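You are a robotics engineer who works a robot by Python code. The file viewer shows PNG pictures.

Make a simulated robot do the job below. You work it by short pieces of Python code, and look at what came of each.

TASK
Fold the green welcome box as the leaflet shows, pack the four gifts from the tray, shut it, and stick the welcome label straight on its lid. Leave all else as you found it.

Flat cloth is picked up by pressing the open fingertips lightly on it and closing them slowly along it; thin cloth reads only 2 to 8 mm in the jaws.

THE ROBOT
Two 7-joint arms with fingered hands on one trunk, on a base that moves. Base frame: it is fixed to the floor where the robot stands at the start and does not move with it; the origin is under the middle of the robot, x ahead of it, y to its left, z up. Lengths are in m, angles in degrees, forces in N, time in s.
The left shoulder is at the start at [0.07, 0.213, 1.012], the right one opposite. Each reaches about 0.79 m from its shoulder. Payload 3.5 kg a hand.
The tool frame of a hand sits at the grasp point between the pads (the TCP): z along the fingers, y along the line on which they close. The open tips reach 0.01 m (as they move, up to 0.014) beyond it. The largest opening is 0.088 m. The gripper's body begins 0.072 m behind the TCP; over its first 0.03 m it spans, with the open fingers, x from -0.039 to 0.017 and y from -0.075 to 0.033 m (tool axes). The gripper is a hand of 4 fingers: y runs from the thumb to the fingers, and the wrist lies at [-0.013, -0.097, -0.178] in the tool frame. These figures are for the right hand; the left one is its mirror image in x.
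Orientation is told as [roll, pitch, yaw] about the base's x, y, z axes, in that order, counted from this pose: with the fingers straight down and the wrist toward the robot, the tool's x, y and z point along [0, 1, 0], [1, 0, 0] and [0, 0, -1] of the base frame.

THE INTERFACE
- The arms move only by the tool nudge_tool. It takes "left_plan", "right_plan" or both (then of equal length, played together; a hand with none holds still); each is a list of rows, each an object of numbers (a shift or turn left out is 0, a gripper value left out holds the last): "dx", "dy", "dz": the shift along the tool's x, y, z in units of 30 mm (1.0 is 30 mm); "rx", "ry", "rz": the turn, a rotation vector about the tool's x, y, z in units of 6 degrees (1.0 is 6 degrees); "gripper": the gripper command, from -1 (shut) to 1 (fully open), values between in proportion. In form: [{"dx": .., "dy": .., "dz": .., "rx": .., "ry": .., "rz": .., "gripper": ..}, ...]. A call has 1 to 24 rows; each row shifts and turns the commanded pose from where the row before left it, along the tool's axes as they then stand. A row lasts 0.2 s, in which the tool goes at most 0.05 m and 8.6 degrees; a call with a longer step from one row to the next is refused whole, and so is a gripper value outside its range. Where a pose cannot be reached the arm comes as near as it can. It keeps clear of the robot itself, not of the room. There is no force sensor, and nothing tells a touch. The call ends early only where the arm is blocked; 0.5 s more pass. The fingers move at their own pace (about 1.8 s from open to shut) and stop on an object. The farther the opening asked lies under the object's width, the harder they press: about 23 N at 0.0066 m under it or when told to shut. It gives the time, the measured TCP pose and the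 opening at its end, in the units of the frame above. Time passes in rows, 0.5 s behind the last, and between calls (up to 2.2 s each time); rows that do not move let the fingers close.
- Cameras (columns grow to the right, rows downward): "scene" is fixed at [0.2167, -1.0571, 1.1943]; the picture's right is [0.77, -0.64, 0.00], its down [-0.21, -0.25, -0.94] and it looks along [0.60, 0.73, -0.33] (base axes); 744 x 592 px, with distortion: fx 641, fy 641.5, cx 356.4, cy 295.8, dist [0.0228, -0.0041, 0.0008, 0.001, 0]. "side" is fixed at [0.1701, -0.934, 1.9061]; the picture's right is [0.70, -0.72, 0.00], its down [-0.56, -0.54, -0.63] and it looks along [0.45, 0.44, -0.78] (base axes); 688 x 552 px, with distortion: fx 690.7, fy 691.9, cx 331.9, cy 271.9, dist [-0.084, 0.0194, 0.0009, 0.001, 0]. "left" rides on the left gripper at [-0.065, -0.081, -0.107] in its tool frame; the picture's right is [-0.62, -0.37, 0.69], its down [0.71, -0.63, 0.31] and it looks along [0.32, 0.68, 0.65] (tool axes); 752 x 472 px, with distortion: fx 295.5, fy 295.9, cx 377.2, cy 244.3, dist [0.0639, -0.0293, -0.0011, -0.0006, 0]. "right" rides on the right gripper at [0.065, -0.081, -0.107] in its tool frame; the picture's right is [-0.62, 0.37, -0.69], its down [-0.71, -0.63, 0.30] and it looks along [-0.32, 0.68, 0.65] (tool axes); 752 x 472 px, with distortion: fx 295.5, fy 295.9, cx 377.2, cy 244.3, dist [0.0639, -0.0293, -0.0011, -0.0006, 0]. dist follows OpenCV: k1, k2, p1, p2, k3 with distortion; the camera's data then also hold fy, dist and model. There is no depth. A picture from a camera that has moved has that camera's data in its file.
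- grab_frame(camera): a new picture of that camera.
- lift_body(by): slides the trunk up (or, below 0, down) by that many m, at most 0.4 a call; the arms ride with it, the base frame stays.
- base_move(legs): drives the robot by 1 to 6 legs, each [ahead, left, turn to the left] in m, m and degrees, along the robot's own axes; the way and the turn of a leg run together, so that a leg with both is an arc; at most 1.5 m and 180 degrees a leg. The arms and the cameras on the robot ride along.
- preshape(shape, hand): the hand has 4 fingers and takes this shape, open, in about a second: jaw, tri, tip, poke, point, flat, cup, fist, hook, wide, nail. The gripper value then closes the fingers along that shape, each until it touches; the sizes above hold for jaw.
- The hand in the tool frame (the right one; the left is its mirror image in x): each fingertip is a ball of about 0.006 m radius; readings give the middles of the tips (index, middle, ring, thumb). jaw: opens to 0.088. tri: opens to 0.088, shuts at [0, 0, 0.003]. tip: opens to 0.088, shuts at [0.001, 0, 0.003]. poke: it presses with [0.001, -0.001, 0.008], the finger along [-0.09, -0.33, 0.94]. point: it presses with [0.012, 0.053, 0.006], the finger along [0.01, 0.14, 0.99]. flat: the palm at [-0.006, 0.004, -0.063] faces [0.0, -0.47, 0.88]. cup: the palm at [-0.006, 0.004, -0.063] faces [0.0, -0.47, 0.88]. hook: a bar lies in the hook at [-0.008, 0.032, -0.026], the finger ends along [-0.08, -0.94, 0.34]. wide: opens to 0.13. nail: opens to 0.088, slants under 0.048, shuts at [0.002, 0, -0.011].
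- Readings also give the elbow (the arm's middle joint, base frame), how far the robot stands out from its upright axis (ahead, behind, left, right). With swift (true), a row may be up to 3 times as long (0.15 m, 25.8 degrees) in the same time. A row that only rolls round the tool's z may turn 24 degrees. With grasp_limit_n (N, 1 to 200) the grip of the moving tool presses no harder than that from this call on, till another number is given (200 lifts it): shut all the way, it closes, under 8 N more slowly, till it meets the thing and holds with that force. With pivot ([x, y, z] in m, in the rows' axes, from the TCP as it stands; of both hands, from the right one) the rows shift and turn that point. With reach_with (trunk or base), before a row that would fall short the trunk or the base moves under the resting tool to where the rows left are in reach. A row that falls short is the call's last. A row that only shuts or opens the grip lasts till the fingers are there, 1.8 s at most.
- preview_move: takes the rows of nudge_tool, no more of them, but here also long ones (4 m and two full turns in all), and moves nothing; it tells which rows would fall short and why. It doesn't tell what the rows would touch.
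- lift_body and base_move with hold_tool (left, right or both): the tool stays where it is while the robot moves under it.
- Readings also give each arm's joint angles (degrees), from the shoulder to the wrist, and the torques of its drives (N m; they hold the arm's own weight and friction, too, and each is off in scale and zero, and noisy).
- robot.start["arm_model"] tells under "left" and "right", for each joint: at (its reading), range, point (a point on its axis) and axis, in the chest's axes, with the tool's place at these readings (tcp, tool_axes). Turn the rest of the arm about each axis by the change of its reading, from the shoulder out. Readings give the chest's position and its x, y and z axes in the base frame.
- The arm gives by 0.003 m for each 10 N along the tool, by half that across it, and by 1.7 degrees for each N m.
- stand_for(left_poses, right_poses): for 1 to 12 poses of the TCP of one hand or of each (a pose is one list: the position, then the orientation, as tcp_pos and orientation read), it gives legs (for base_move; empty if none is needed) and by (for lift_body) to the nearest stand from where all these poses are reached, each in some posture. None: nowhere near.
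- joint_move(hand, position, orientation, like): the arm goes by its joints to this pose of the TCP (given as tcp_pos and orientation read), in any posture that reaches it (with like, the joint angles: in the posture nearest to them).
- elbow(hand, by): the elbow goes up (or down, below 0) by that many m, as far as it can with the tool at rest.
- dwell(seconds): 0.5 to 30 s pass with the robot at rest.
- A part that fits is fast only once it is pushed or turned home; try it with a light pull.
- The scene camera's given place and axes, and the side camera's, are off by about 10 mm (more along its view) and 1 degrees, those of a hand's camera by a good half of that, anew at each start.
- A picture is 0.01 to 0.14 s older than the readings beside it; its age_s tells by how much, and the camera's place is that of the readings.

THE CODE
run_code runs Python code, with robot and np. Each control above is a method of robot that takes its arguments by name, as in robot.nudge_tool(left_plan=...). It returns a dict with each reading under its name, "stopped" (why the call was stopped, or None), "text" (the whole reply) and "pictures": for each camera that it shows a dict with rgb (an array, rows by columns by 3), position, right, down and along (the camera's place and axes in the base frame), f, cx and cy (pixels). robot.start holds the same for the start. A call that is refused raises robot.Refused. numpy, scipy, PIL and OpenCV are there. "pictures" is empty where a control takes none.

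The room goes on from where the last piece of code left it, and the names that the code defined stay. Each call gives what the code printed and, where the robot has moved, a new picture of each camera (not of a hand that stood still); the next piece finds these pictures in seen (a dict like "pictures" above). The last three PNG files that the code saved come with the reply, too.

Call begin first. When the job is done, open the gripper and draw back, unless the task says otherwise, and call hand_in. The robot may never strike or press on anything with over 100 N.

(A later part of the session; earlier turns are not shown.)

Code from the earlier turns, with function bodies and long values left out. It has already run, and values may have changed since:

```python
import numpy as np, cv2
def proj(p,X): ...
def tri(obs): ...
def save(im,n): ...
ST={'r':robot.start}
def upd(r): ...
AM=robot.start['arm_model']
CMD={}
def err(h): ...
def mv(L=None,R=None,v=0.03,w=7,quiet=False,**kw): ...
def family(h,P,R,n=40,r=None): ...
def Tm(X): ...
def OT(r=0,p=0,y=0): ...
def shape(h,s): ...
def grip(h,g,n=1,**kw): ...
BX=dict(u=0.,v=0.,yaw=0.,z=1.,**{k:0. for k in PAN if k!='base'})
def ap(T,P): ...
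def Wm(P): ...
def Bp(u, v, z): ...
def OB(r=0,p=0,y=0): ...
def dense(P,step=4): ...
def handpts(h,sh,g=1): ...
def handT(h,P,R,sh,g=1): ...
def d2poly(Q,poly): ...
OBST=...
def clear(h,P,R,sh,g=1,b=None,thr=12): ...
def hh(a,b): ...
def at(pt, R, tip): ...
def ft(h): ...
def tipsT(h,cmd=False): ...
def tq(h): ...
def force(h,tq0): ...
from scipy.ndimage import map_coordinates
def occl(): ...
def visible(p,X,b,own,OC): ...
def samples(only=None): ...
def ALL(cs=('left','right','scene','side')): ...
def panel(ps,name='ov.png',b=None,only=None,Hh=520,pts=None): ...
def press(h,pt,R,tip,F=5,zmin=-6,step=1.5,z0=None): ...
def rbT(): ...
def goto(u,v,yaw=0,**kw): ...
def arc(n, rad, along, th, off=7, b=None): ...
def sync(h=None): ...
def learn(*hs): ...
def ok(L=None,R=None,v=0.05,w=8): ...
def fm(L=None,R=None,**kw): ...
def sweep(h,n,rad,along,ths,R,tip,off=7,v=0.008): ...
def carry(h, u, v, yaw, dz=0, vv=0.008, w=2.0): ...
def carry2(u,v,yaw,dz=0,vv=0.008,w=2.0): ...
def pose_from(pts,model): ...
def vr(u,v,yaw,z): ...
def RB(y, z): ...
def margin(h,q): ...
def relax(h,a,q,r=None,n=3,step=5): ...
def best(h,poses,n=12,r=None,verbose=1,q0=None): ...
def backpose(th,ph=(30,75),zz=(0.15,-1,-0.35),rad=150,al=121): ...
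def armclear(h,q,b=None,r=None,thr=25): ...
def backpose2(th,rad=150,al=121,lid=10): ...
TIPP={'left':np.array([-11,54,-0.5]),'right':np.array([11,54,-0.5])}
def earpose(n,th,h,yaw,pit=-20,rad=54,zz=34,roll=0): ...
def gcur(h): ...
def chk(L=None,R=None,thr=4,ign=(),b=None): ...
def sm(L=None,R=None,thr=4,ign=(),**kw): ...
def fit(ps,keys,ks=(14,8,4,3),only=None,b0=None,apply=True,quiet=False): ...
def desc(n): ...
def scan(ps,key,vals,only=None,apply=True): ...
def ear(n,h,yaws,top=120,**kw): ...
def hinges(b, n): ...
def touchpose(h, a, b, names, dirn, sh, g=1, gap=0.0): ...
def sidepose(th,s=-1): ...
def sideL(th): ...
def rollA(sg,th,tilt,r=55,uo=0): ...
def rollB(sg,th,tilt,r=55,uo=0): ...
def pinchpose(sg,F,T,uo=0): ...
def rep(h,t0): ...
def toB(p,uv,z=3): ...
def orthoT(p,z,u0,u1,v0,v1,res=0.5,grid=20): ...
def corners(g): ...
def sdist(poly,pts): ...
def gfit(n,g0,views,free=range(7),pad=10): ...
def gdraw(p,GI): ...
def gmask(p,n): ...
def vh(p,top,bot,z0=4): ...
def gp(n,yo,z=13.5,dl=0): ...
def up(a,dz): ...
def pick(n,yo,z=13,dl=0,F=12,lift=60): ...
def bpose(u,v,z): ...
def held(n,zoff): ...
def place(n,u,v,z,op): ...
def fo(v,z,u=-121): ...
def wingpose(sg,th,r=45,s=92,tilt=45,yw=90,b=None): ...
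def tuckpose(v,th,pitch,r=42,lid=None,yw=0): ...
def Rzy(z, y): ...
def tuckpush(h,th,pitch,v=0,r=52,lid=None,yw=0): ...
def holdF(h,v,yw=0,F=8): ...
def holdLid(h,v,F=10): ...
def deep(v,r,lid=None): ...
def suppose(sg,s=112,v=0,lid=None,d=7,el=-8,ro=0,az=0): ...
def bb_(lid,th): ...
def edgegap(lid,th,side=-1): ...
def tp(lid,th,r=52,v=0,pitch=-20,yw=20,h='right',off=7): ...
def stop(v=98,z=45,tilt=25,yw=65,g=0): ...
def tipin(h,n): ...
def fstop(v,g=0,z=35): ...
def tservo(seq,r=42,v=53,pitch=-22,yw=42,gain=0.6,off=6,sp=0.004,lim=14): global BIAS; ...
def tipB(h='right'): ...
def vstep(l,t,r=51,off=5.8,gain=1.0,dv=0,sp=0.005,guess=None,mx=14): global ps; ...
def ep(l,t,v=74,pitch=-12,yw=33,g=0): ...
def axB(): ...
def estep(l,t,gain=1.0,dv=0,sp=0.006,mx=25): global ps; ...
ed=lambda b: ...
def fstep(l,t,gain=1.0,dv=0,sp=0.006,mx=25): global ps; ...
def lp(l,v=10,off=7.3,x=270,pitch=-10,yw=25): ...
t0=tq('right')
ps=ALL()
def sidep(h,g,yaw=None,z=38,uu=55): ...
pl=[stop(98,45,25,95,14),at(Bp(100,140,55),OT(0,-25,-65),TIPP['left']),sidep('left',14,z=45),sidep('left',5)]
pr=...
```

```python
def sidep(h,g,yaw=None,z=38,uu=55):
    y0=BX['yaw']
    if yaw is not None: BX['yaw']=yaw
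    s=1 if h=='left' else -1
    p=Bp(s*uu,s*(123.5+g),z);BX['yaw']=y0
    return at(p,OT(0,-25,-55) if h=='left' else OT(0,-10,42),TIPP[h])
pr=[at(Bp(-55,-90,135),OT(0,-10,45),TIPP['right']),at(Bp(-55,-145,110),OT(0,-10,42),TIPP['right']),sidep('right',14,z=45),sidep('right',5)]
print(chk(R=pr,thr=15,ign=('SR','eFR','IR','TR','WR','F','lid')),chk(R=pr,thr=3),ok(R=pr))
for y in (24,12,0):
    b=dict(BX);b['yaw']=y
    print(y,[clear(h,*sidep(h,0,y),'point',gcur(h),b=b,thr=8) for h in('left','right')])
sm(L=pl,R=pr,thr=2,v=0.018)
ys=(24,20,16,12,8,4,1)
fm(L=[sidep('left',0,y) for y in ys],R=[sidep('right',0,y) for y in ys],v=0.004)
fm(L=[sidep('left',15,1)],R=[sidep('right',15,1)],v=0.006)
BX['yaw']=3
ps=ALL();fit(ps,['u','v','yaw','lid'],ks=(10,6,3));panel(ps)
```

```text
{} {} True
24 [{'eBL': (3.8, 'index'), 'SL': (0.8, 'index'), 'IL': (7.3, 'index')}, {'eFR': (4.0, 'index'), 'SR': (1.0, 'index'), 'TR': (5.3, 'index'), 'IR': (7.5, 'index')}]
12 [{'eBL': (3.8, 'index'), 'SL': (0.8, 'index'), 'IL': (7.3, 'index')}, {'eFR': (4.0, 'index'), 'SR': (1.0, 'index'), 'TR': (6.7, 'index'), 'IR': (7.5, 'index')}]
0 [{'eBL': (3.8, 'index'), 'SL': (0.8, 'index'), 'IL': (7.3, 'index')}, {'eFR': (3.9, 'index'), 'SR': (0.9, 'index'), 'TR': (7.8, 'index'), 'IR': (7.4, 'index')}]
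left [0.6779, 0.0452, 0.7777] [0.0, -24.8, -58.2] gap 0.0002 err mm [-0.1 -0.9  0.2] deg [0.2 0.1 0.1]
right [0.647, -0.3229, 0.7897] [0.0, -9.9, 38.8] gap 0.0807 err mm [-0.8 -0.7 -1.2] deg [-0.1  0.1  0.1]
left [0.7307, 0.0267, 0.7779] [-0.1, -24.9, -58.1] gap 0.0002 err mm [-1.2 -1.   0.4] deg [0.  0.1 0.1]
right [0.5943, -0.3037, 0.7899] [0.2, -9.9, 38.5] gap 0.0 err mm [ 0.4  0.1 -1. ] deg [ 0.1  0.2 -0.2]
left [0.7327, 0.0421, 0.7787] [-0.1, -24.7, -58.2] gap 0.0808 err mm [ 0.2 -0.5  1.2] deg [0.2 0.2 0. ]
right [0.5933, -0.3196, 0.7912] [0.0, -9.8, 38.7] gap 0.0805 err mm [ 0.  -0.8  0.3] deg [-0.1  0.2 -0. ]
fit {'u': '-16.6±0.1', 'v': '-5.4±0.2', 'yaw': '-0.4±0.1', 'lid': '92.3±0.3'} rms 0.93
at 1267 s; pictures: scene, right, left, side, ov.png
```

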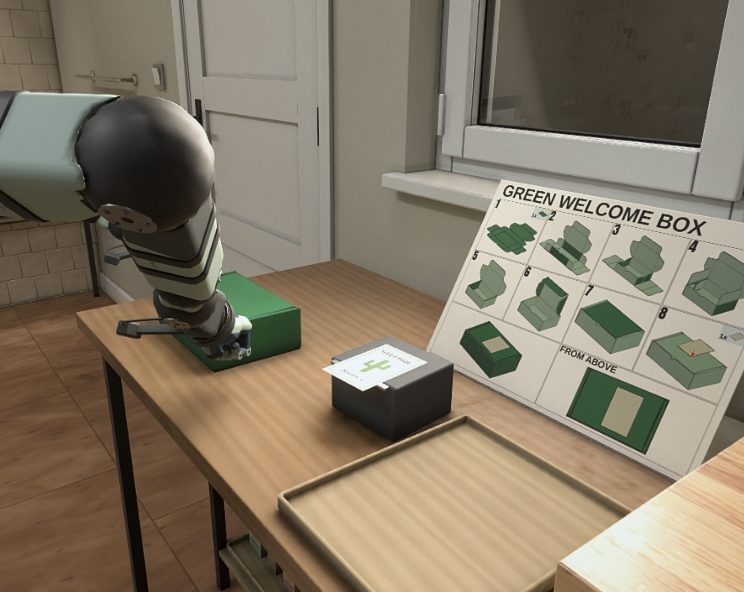

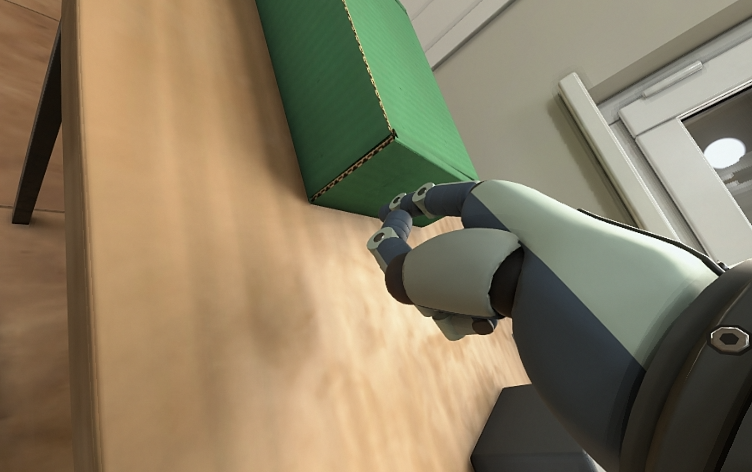

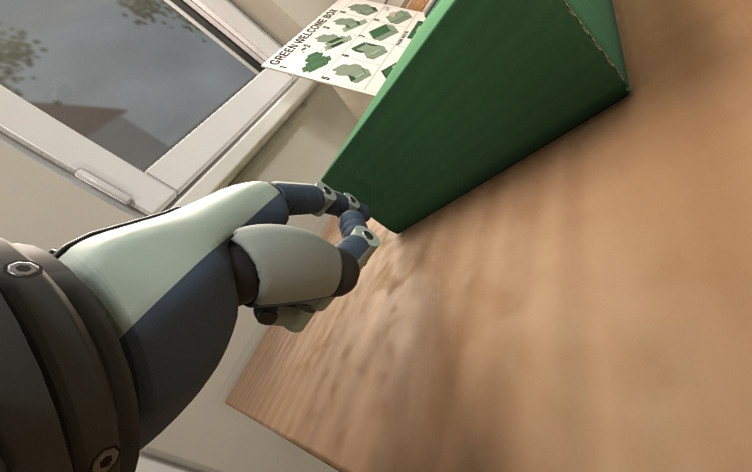

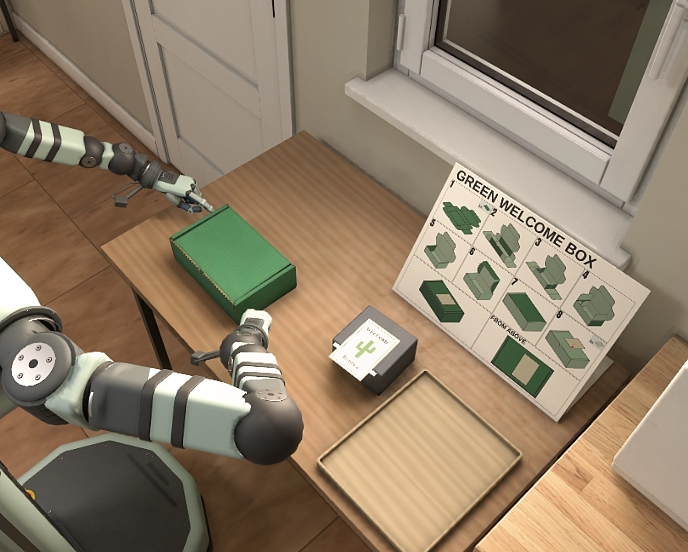

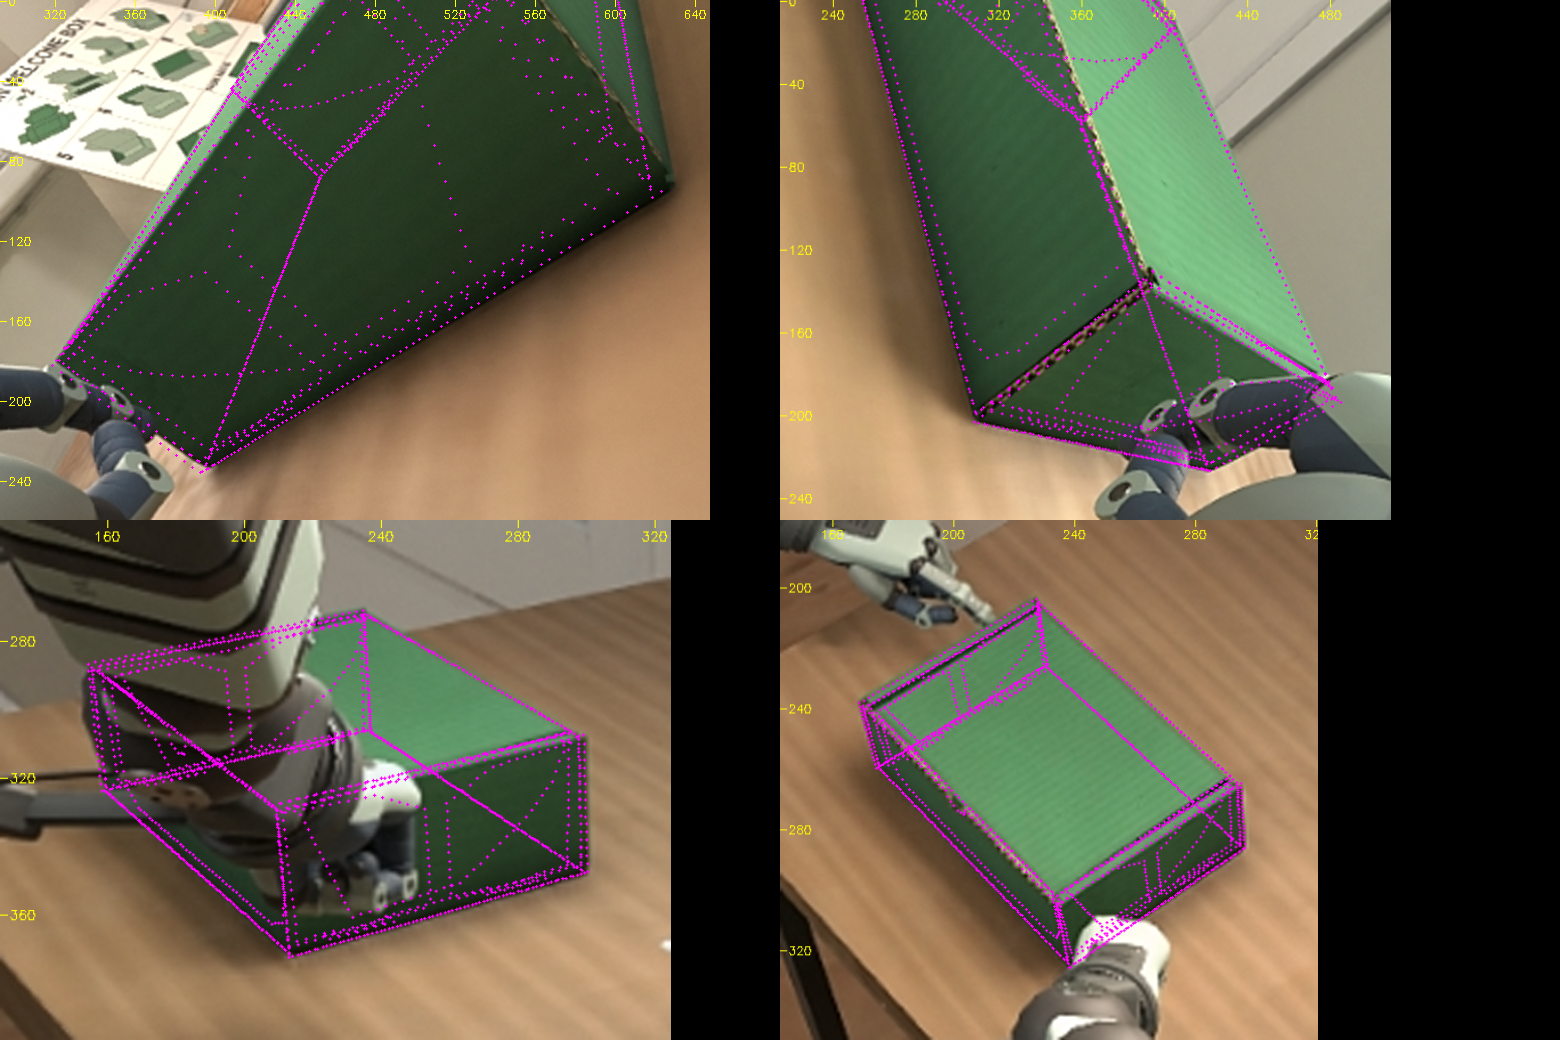

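```python
sm(L=[at([20,160,130],OT(0,-25,-55),TIPP['left']),at([-10,170,190],OT(0,-20,-45),TIPP['left'])],R=[at([-72,-150,130],OT(0,-10,42),TIPP['right']),at([-72,-190,190],OT(0,-10,35),TIPP['right'])],thr=3,v=0.025)
ps=ALL()
a=cv2.resize(ps[2]['rgb'][320:450,310:470],None,fx=6,fy=6,interpolation=cv2.INTER_CUBIC)
b=cv2.resize(ps[3]['rgb'][290:420,310:440],None,fx=6,fy=6,interpolation=cv2.INTER_CUBIC)
save(np.hstack([a,b]),'z.png')
save(cv2.resize(ps[2]['rgb'][170:480,420:744],None,fx=4,fy=4,interpolation=cv2.INTER_CUBIC),'z2.png')
print(OBST)
```

```text
left [0.6807, 0.079, 0.9344] [0.1, -20.0, -48.2] gap 0.0808 err mm [-0.6  1.6  0.5] deg [ 0.1 -0.1  0.1]
right [0.5846, -0.3608, 0.9431] [-0.3, -10.0, 31.8] gap 0.0805 err mm [-0.3 -0.   0.2] deg [-0.3 -0.2  0. ]
{'table': ([-194.5, -760, -25], [380, 254.5, 0]), 'disp': ([-20, -425, 0], [105, -300, 75]), 'label': ([-38, -405, 70], [85, -320, 79]), 'leaflet': ([190, -690, 0], [380, -258, 280]), 'counter': ([-125, -1400, -700], [500, -728, 112]), 'rimL': ([-174, -454, 0], [103, -443, 18]), 'rimR': ([-174, -682, 0], [103, -670, 18]), 'rimF': ([-176, -682, 0], [-165, -443, 18])}
at 1269 s; pictures: scene, right, left, side, z.png, z2.png
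```

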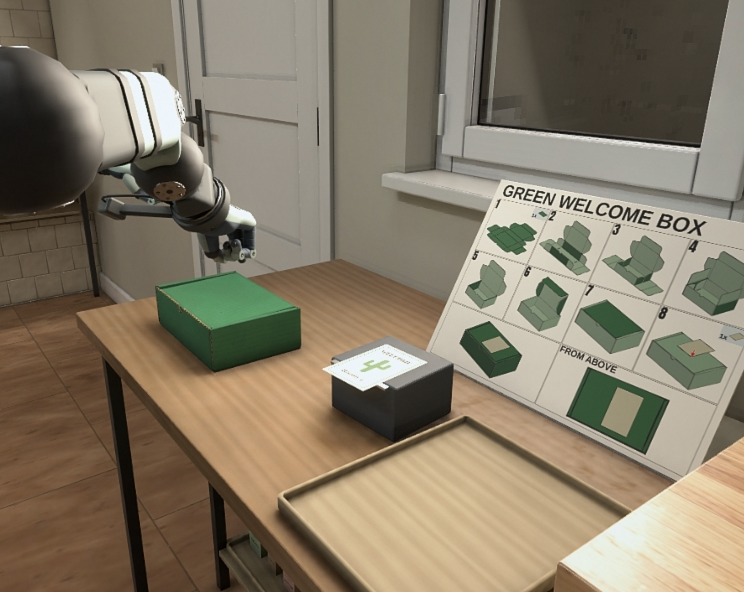

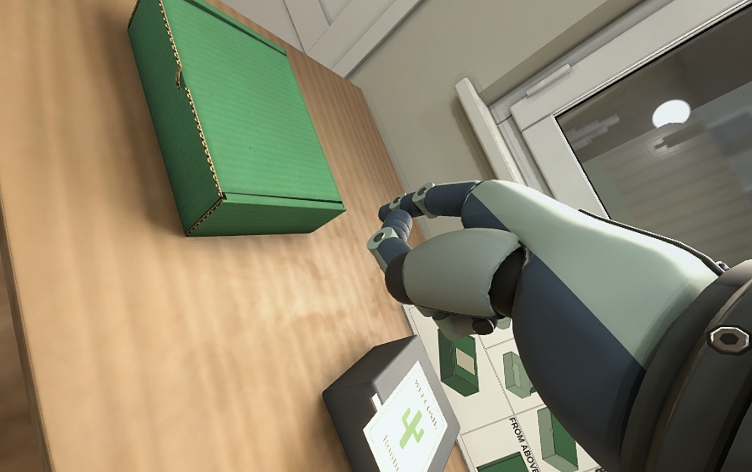

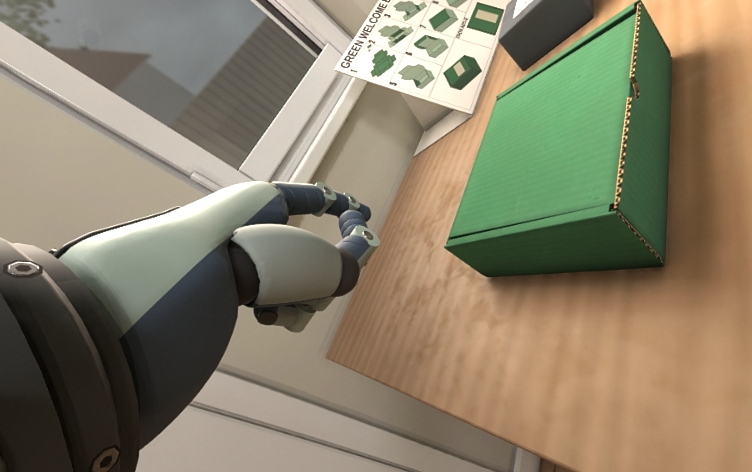

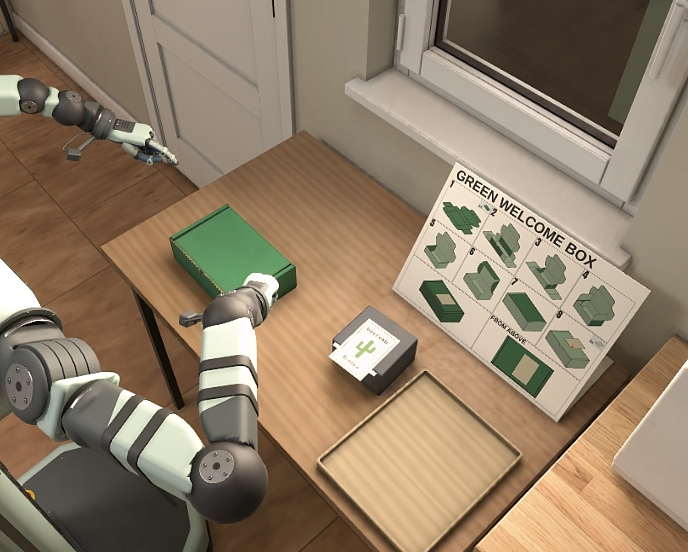

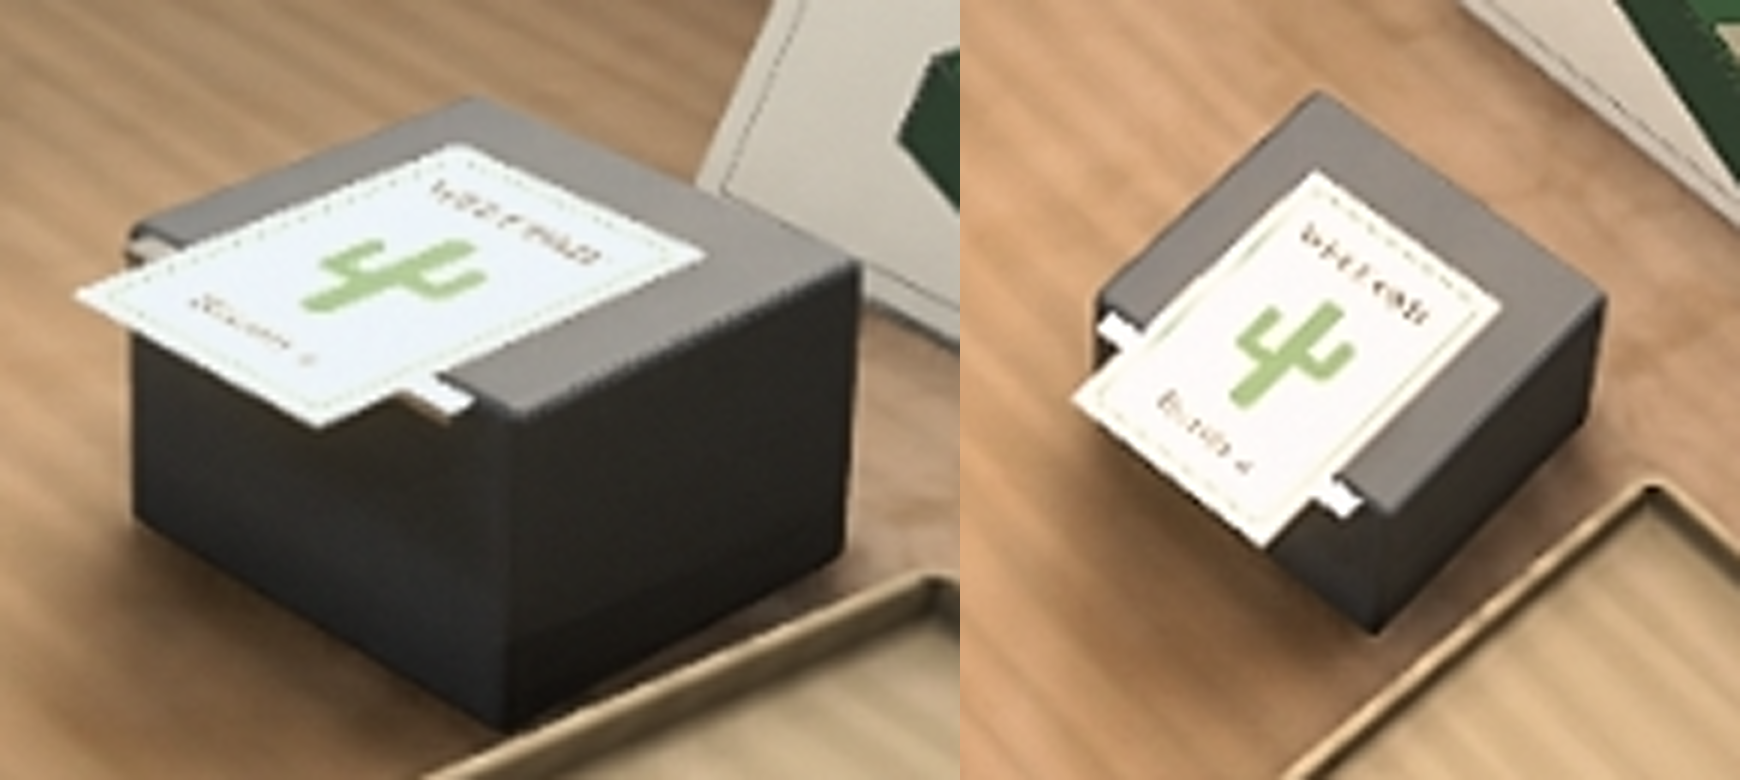

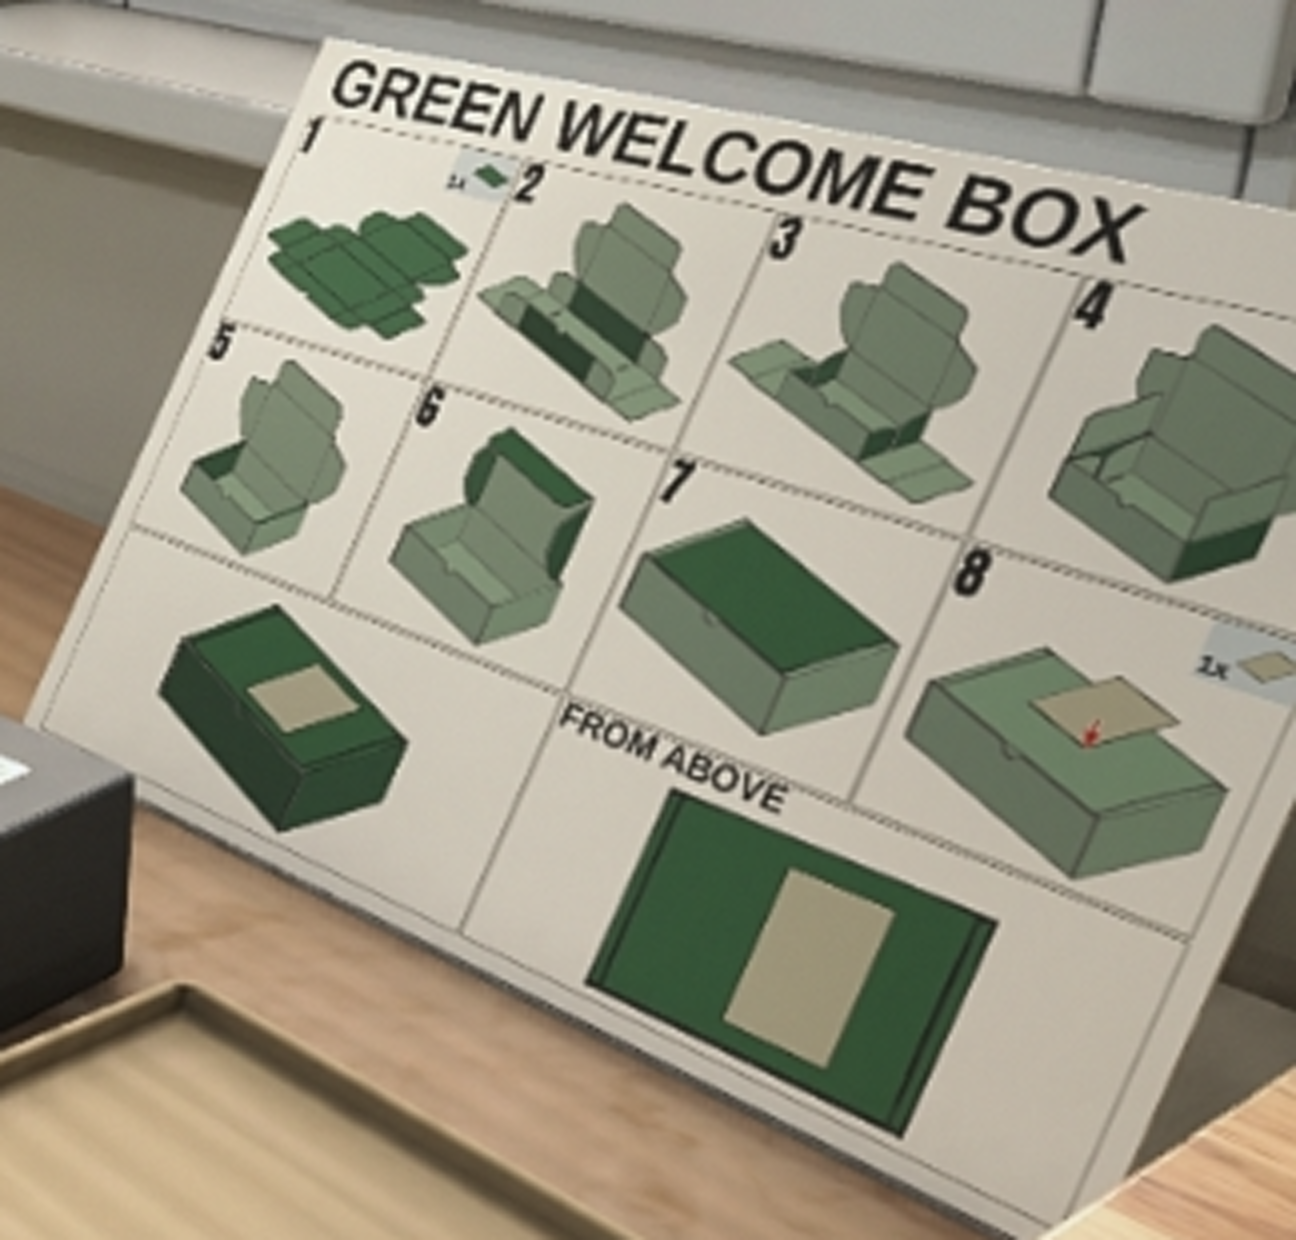

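```python
PIN=[0,-0.5,3]
def pk(pitch,du=0,dz=0): return at([-25+du,-369,76+dz],OT(0,pitch,5),PIN)
def pl_(pitch,du=0,dz=0): return at([-65+du,-22,100+dz],OT(0,pitch,0),PIN)
import itertools,time
t_=time.time()
res=[]
for pitch in (-68,):
  for bu,dv,yw,z in itertools.product((-600,-680,-760),(120,220),(0,),(1.0,1.12)):
    r=vr(bu,-369+dv,yw,z);f=[x for x in family('right',*pk(pitch),n=10,r=r) if x[1][1]<100 and x[1][0]>-5]
    print(pitch,bu,dv,yw,z,[(round(x[0]),np.round(x[1]).astype(int).tolist()) for x in f[:1]])
print(time.time()-t_,AM['right']['range'],ST['r']['trunk travel left (down, up)'],ST['r']['chest position'])
```

```text
-68 -600 120 0 1.0 [(9, [47, 39, 89, 112, -75, 29, -157])]
-68 -600 120 0 1.12 [(19, [18, 28, 117, 93, -57, 2, -153])]
-68 -600 220 0 1.0 [(20, [21, 52, 127, 116, -48, 18, -146])]
-68 -600 220 0 1.12 [(27, [16, 42, 120, 94, -55, 0, -140])]
-68 -680 120 0 1.0 [(23, [54, 34, 92, 94, -61, 30, -139])]
-68 -680 120 0 1.12 [(30, [30, 21, 116, 73, -52, 2, -142])]
-68 -680 220 0 1.0 [(30, [54, 50, 93, 96, -54, 23, -126])]
-68 -680 220 0 1.12 [(31, [31, 35, 116, 74, -50, 0, -130])]
-68 -760 120 0 1.0 [(39, [54, 25, 105, 71, -45, 20, -130])]
-68 -760 120 0 1.12 [(32, [46, 9, 107, 39, -51, -1, -121])]
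-68 -760 220 0 1.0 [(43, [55, 38, 104, 73, -41, 15, -119])]
-68 -760 220 0 1.12 [(35, [46, 22, 105, 41, -49, -4, -112])]
2.8918914794921875 [[-66.0, 170.0], [-23.0, 147.0], [-147.0, 147.0], [2.0, 144.0], [-84.0, 84.0], [-115.0, 115.0], [-172.0, 172.0]] [-0.683, 0.157] [0.1647, -0.1492, 1.119]
at 1269 s; pictures: none, as the robot has not moved
```

```python
goto(-690,-160,0)
upd(robot.lift_body(by=-0.05));sync()
print(Tm(CMD['right'][0]),Tm(CMD['left'][0]),ST['r']['right_joint angles'])
shape('right','tri')
pre=pk(-66,-90,40)
q=best('right',[pre,pk(-66,-30,10),pk(-66)],n=14,verbose=3)
path=[at([-170,-350,160],OT(0,-35,20),PIN),pre]
print(chk(R=path,thr=10),ok(R=path+[pk(-66,-30,5),pk(-66)]))
print(clear('right',*pk(-66),'tri',-0.3,thr=15))
```

```text
base [-699.2354 -155.6809    0.0834] None
[-279.9857 -380.237   131.1   ] [-174.8364   58.4055  121.6   ] [140.9, 80.5, 44.2, 139.6, 45.0, 12.9, -65.9]
  right 30 [  29.   51.  114.  110.  -54.   18. -142.] [  41.   40.  108.   81.  -48.   12. -128.] 127
  right 27 [  33.   52.  109.  110.  -57.   20. -141.] [  40.   39.  110.   81.  -47.   11. -128.] 124
  right 12 [  56.   53.   76.  108.  -72.   26. -135.] [  41.   40.  108.   81.  -48.   12. -128.] 129
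{} True
{'disp': (8.4, 'thumb'), 'label': (5.0, 'thumb')}
at 1274 s; pictures: scene, right, left, side
```

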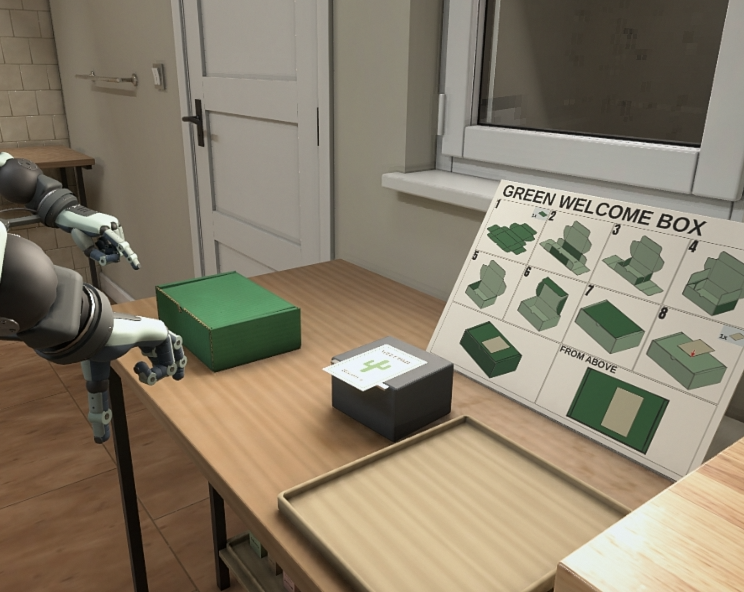

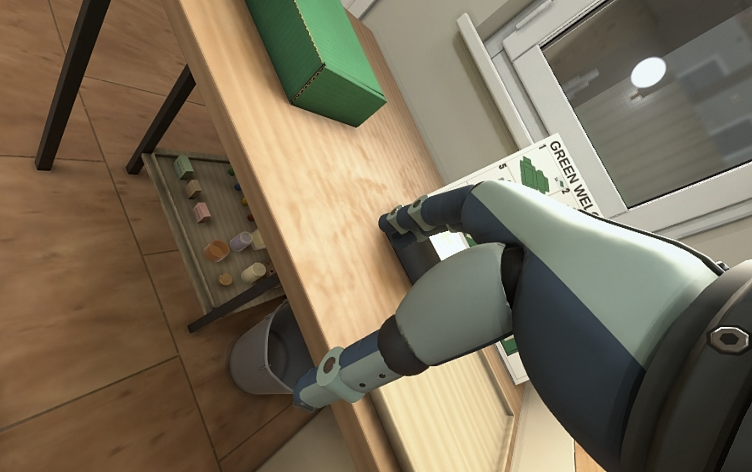

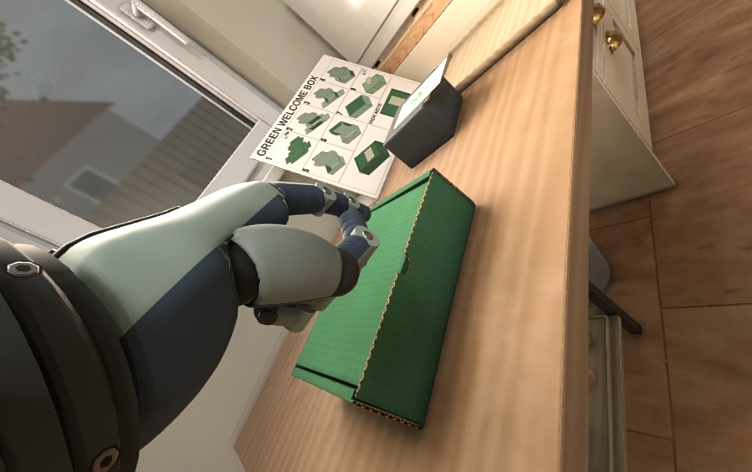

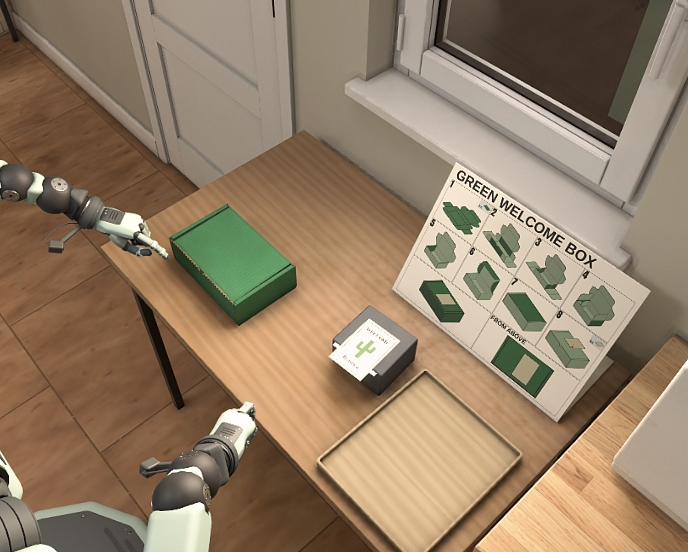

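```python
grip('right',-0.1)
fm(R=path,v=0.025)
print(ST['r']['right_joint angles'],Tm(ST['r']['right_elbow']),ST['r']['right_fingertips'])
ps=ALL()
print(Tm(ps[1]['position']),Tm(ps[0]['position']))
```

```text
right [0.5682, -0.5005, 0.8803] [0.5, -66.3, 1.2] gap 0.0395 err mm [-0.3 -0.7 -0.2] deg [ 0.2 -0.3 -0.1]
[70.7, 49.1, 54.0, 106.7, -84.1, 32.4, -131.8] [-432.7491 -577.31    222.2   ] [[0.0069, 0.0266, 0.0042], [-0.007, 0.0258, 0.0028], [-0.0211, -0.0061, -0.0457], [0.0003, -0.0263, 0.0016]]
[-257.6099 -317.6782   87.0571] [-304.4784  108.2923  194.3593]
at 1278 s; pictures: scene, right, side
```

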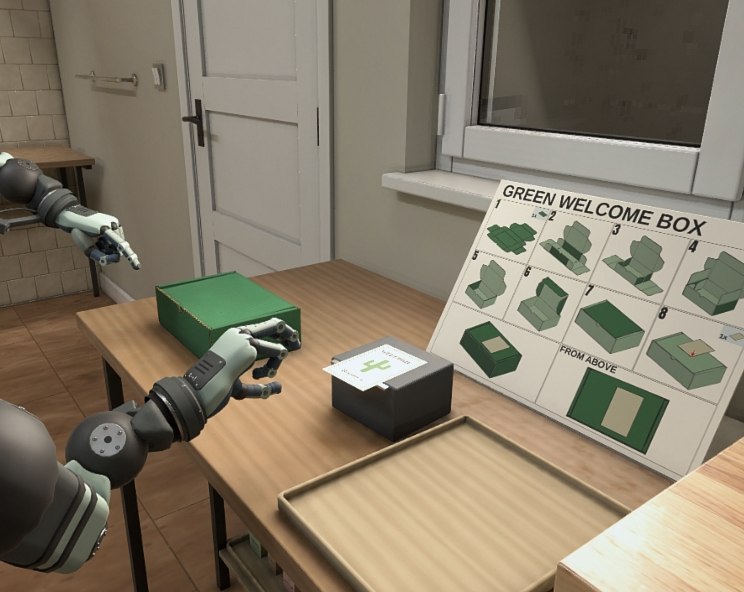

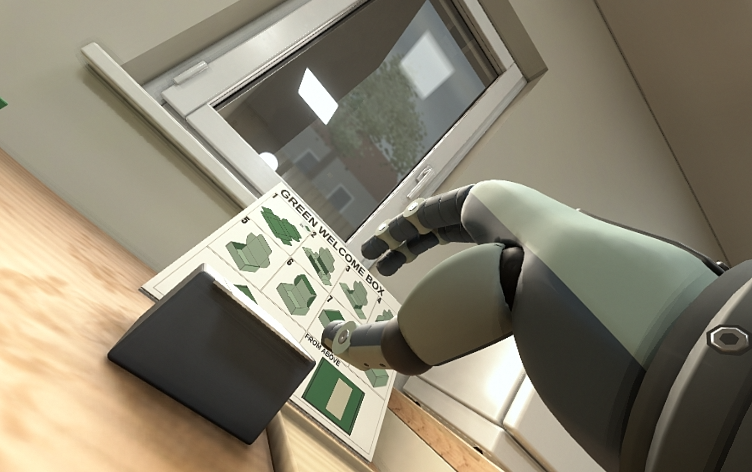

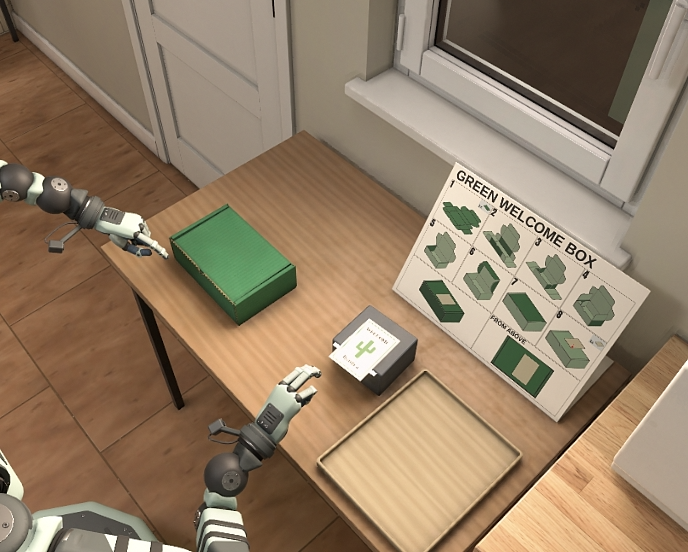

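```python
def labmask(p,seed,thr=None):
    im=p['rgb'].astype(np.float32);mn=im.min(2);return mn
def quadfit(p,c0,k=4,sign=1):
    # refine 4 edges of a bright quad; c0 4x2 px
    g=cv2.GaussianBlur(p['rgb'].astype(np.float32)[...,2],(0,0),0.6);c=np.array(c0,float);out=[]
    for it,K in enumerate((k,2.5)):
        L=[];cen=c.mean(0);out=[]
        for i in range(4):
            a,b=c[i],c[(i+1)%4];t=(b-a)/np.linalg.norm(b-a);n=np.array([-t[1],t[0]]);n*=np.sign(n@(a-cen))
            P=a+(b-a)*np.linspace(.1,.9,25)[:,None];s=np.arange(-K,K+.01,.1);X=P[:,None]+n*s[None,:,None]
            I=map_coordinates(g,[X[...,1],X[...,0]],order=3);d=-np.gradient(I,axis=1);j=d.argmax(1);w=d.max(1);Q=P+n*s[j,None]
            m=w>0.5*np.median(w);Q=Q[m];vx,vy,x0,y0=cv2.fitLine(Q.astype(np.float32),cv2.DIST_HUBER,0.3,0.01,0.01).ravel()
            L.append(np.cross([x0,y0,1],[x0+vx,y0+vy,1]));out.append(Q)
        c=np.array([(lambda z:z[:2]/z[2])(np.cross(L[i-1],L[i])) for i in range(4)])
    return c,out
cs,_=quadfit(ps[2],[[322.3,369],[363,391],[427.5,362],[386.5,343.5]])
cd,_=quadfit(ps[3],[[328.3,356.3],[360.5,381],[400,340],[369,318]])
print(cs,cd)
X=np.array([Tm(tri([(ps[2],a),(ps[3],b)])[0]) for a,b in zip(cs,cd)]);print(np.round(X,1))
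print([round(np.linalg.norm(X[i]-X[i-1]),1) for i in range(4)])
im=cv2.resize(ps[1]['rgb'][240:400,170:350],None,fx=6,fy=6,interpolation=cv2.INTER_CUBIC)
im2=im.copy()
for q in proj(ps[1],Wm(X)): cv2.circle(im2,tuple(np.round((q-[170,240]+.5)*6-.5).astype(int)),5,(255,0,0),1)
save(im2,'z.png')
```

```text
[[320.8476 368.4735]
 [362.4293 390.9081]
 [427.6498 361.8774]
 [385.924  343.5077]] [[327.8022 355.945 ]
 [359.7946 380.8146]
 [400.2188 340.5593]
 [368.6521 317.6961]]
[[ -37.2 -328.5   75. ]
 [ -29.  -404.5   74.1]
 [  84.5 -393.2   75. ]
 [  77.  -317.    74.8]]
[np.float64(114.8), np.float64(76.5), np.float64(114.1), np.float64(76.6)]
at 1278 s; pictures: z.png
```

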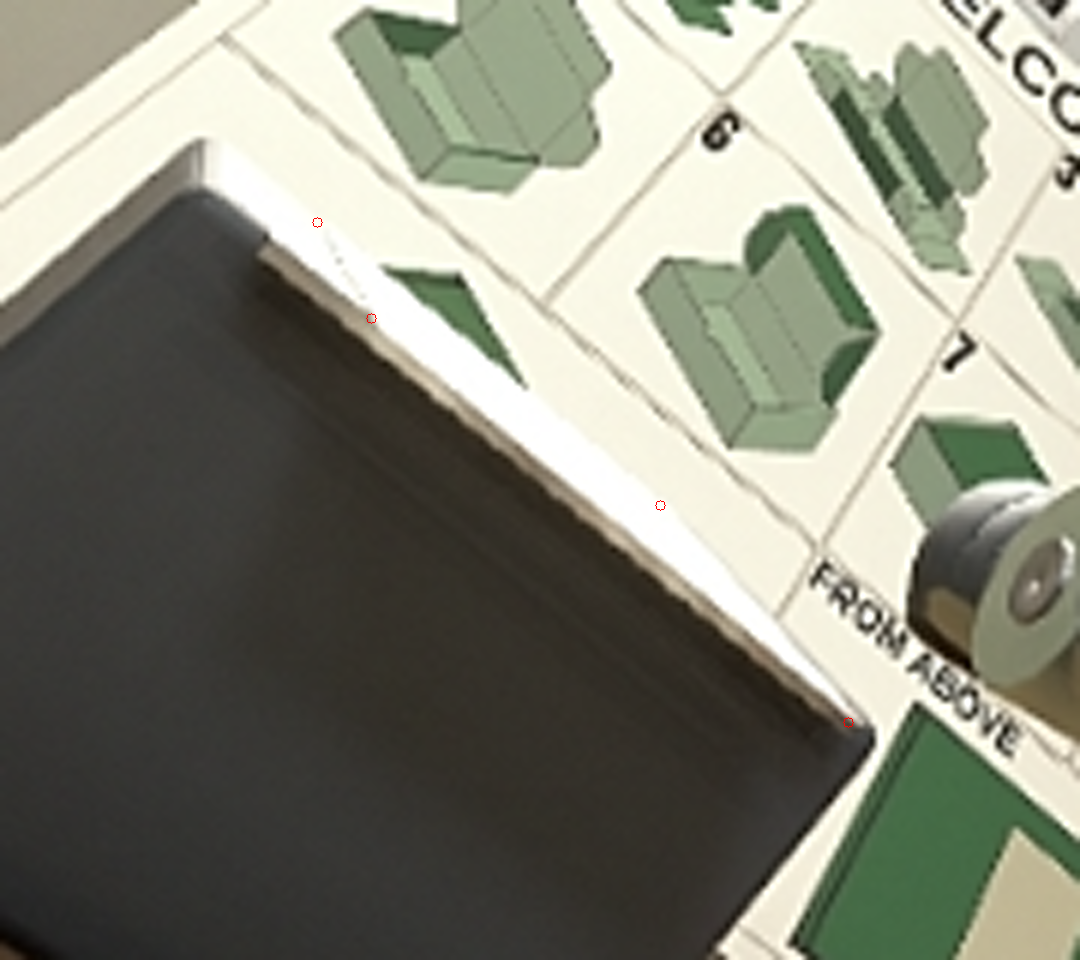

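```python
print('bar',Tm(tri([(ps[2],[384.2,388.8]),(ps[3],[373.7,375.9])])[0]))
LF=np.array([-35,-367.5,75.]);LY=5.7;LD=np.array([np.cos(np.radians(LY)),np.sin(np.radians(LY)),0])
def lab(d,dz=0,pitch=-69): return at(LF+LD*d+[0,0,dz],OT(0,pitch,LY),PIN)
grip('right',-0.35)
path=[lab(-45,8),lab(-15,0),lab(10,0)]
print(chk(R=path,thr=12),ok(R=path))
print(clear('right',*lab(10),'tri',-1,thr=15,))
fm(R=path[:2],v=0.012)
ps=ALL()
print(ST['r']['right_joint angles'],np.round(tipsT('right'),1))
a=cv2.resize(ps[2]['rgb'][310:440,260:440],None,fx=5,fy=5,interpolation=cv2.INTER_CUBIC)
b=cv2.resize(ps[3]['rgb'][300:430,280:420],None,fx=5,fy=5,interpolation=cv2.INTER_CUBIC)
save(np.hstack([a,b]),'z.png')
```

```text
bar [  -3.0438 -413.1893   72.4759]
{('right', 'label'): (5.0, 'thumb', 10, 11), ('right', 'disp'): (6.6, 'thumb', 10, 11)} True
{'disp': (0.3, 'middle'), 'label': (-5.3, 'thumb')}
right [0.6349, -0.5037, 0.839] [-0.5, -68.8, 2.9] gap 0.0282 err mm [ 1.5 -0.1 -0.3] deg [-0.2  0.2  0. ]
[60.1, 41.6, 68.5, 81.3, -71.0, 24.4, -116.5] [[ -41.3 -361.8   92.9]
 [ -40.2 -374.5   93.7]
 [ -94.8 -394.8   88. ]
 [ -56.4 -370.1   55.3]]
at 1281 s; pictures: scene, right, side, z.png
```

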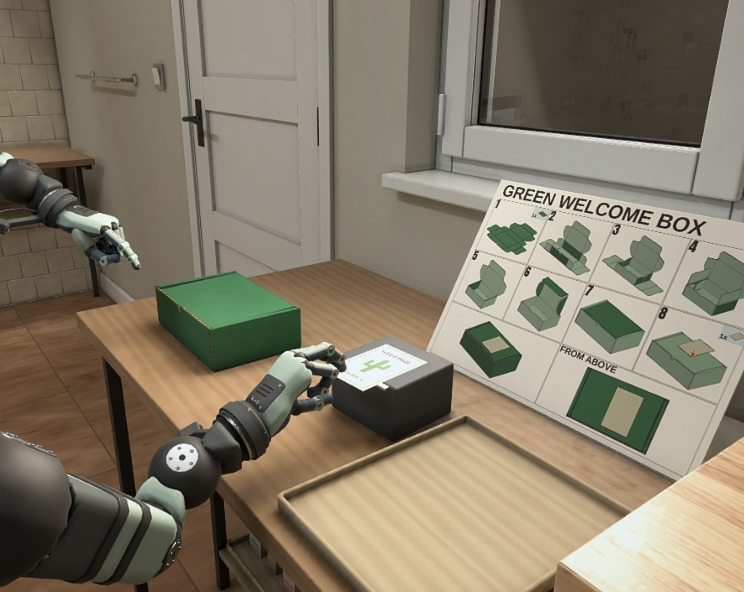

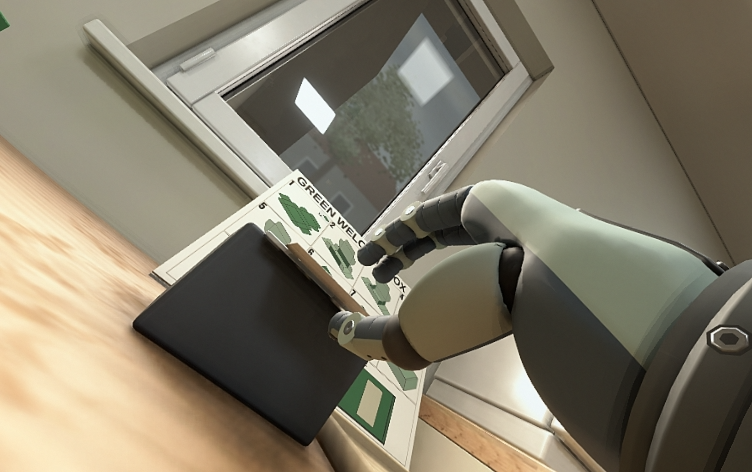

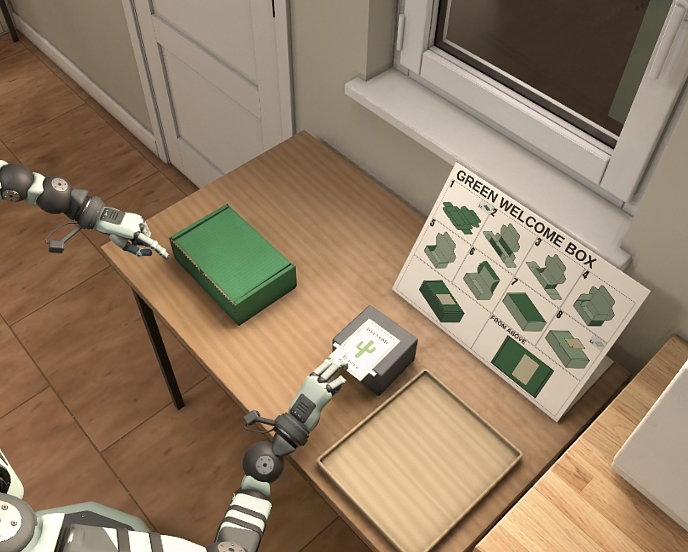

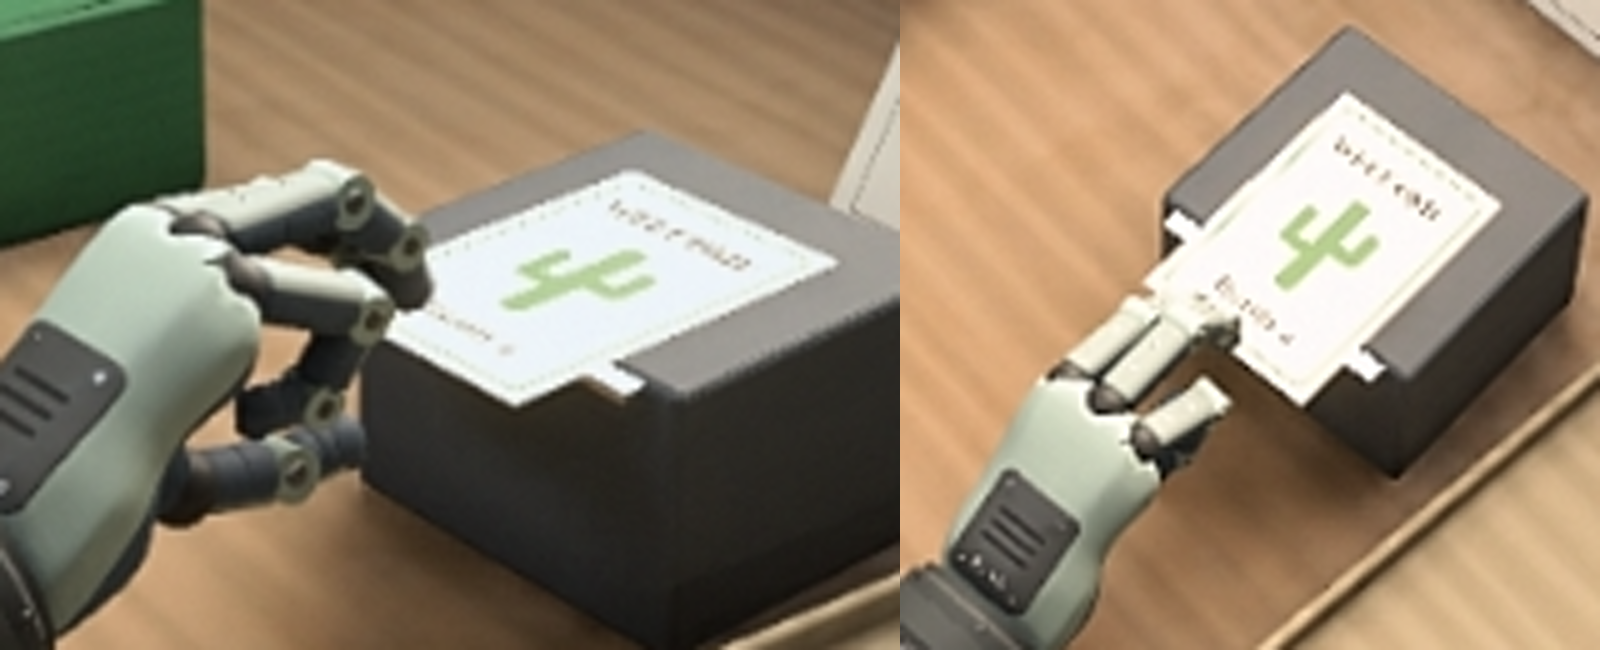

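```python
fm(R=[lab(11,0)],v=0.006)
grip('right',-0.76)
ps=ALL()
print(ST['r']['right_finger_gap'],np.round(tipsT('right'),1))
def zoomR(p,name='z.png',box=(270,190,450,350),s=6):
    return cv2.resize(p['rgb'][box[1]:box[3],box[0]:box[2]],None,fx=s,fy=s,interpolation=cv2.INTER_CUBIC)
im=zoomR(ps[1])
for q in proj(ps[1],Wm(X+[-2,-1,0])): cv2.circle(im,tuple(np.round((q-[270,190]+.5)*6-.5).astype(int)),5,(255,0,0),1)
a=cv2.resize(ps[2]['rgb'][290:450,280:400],None,fx=6,fy=6,interpolation=cv2.INTER_CUBIC)
save(np.hstack([im,a]),'z.png')
```

```text
right [0.6592, -0.5022, 0.8392] [-0.4, -68.9, 2.9] gap 0.0282 err mm [-0.2  0.3 -0.1] deg [-0.1  0.1  0.1]
0.0112 [[ -21.6 -359.9   84.8]
 [ -20.1 -373.1   83.6]
 [ -70.9 -392.1   87.8]
 [ -29.4 -367.    65.9]]
at 1284 s; pictures: scene, right, side, z.png
```

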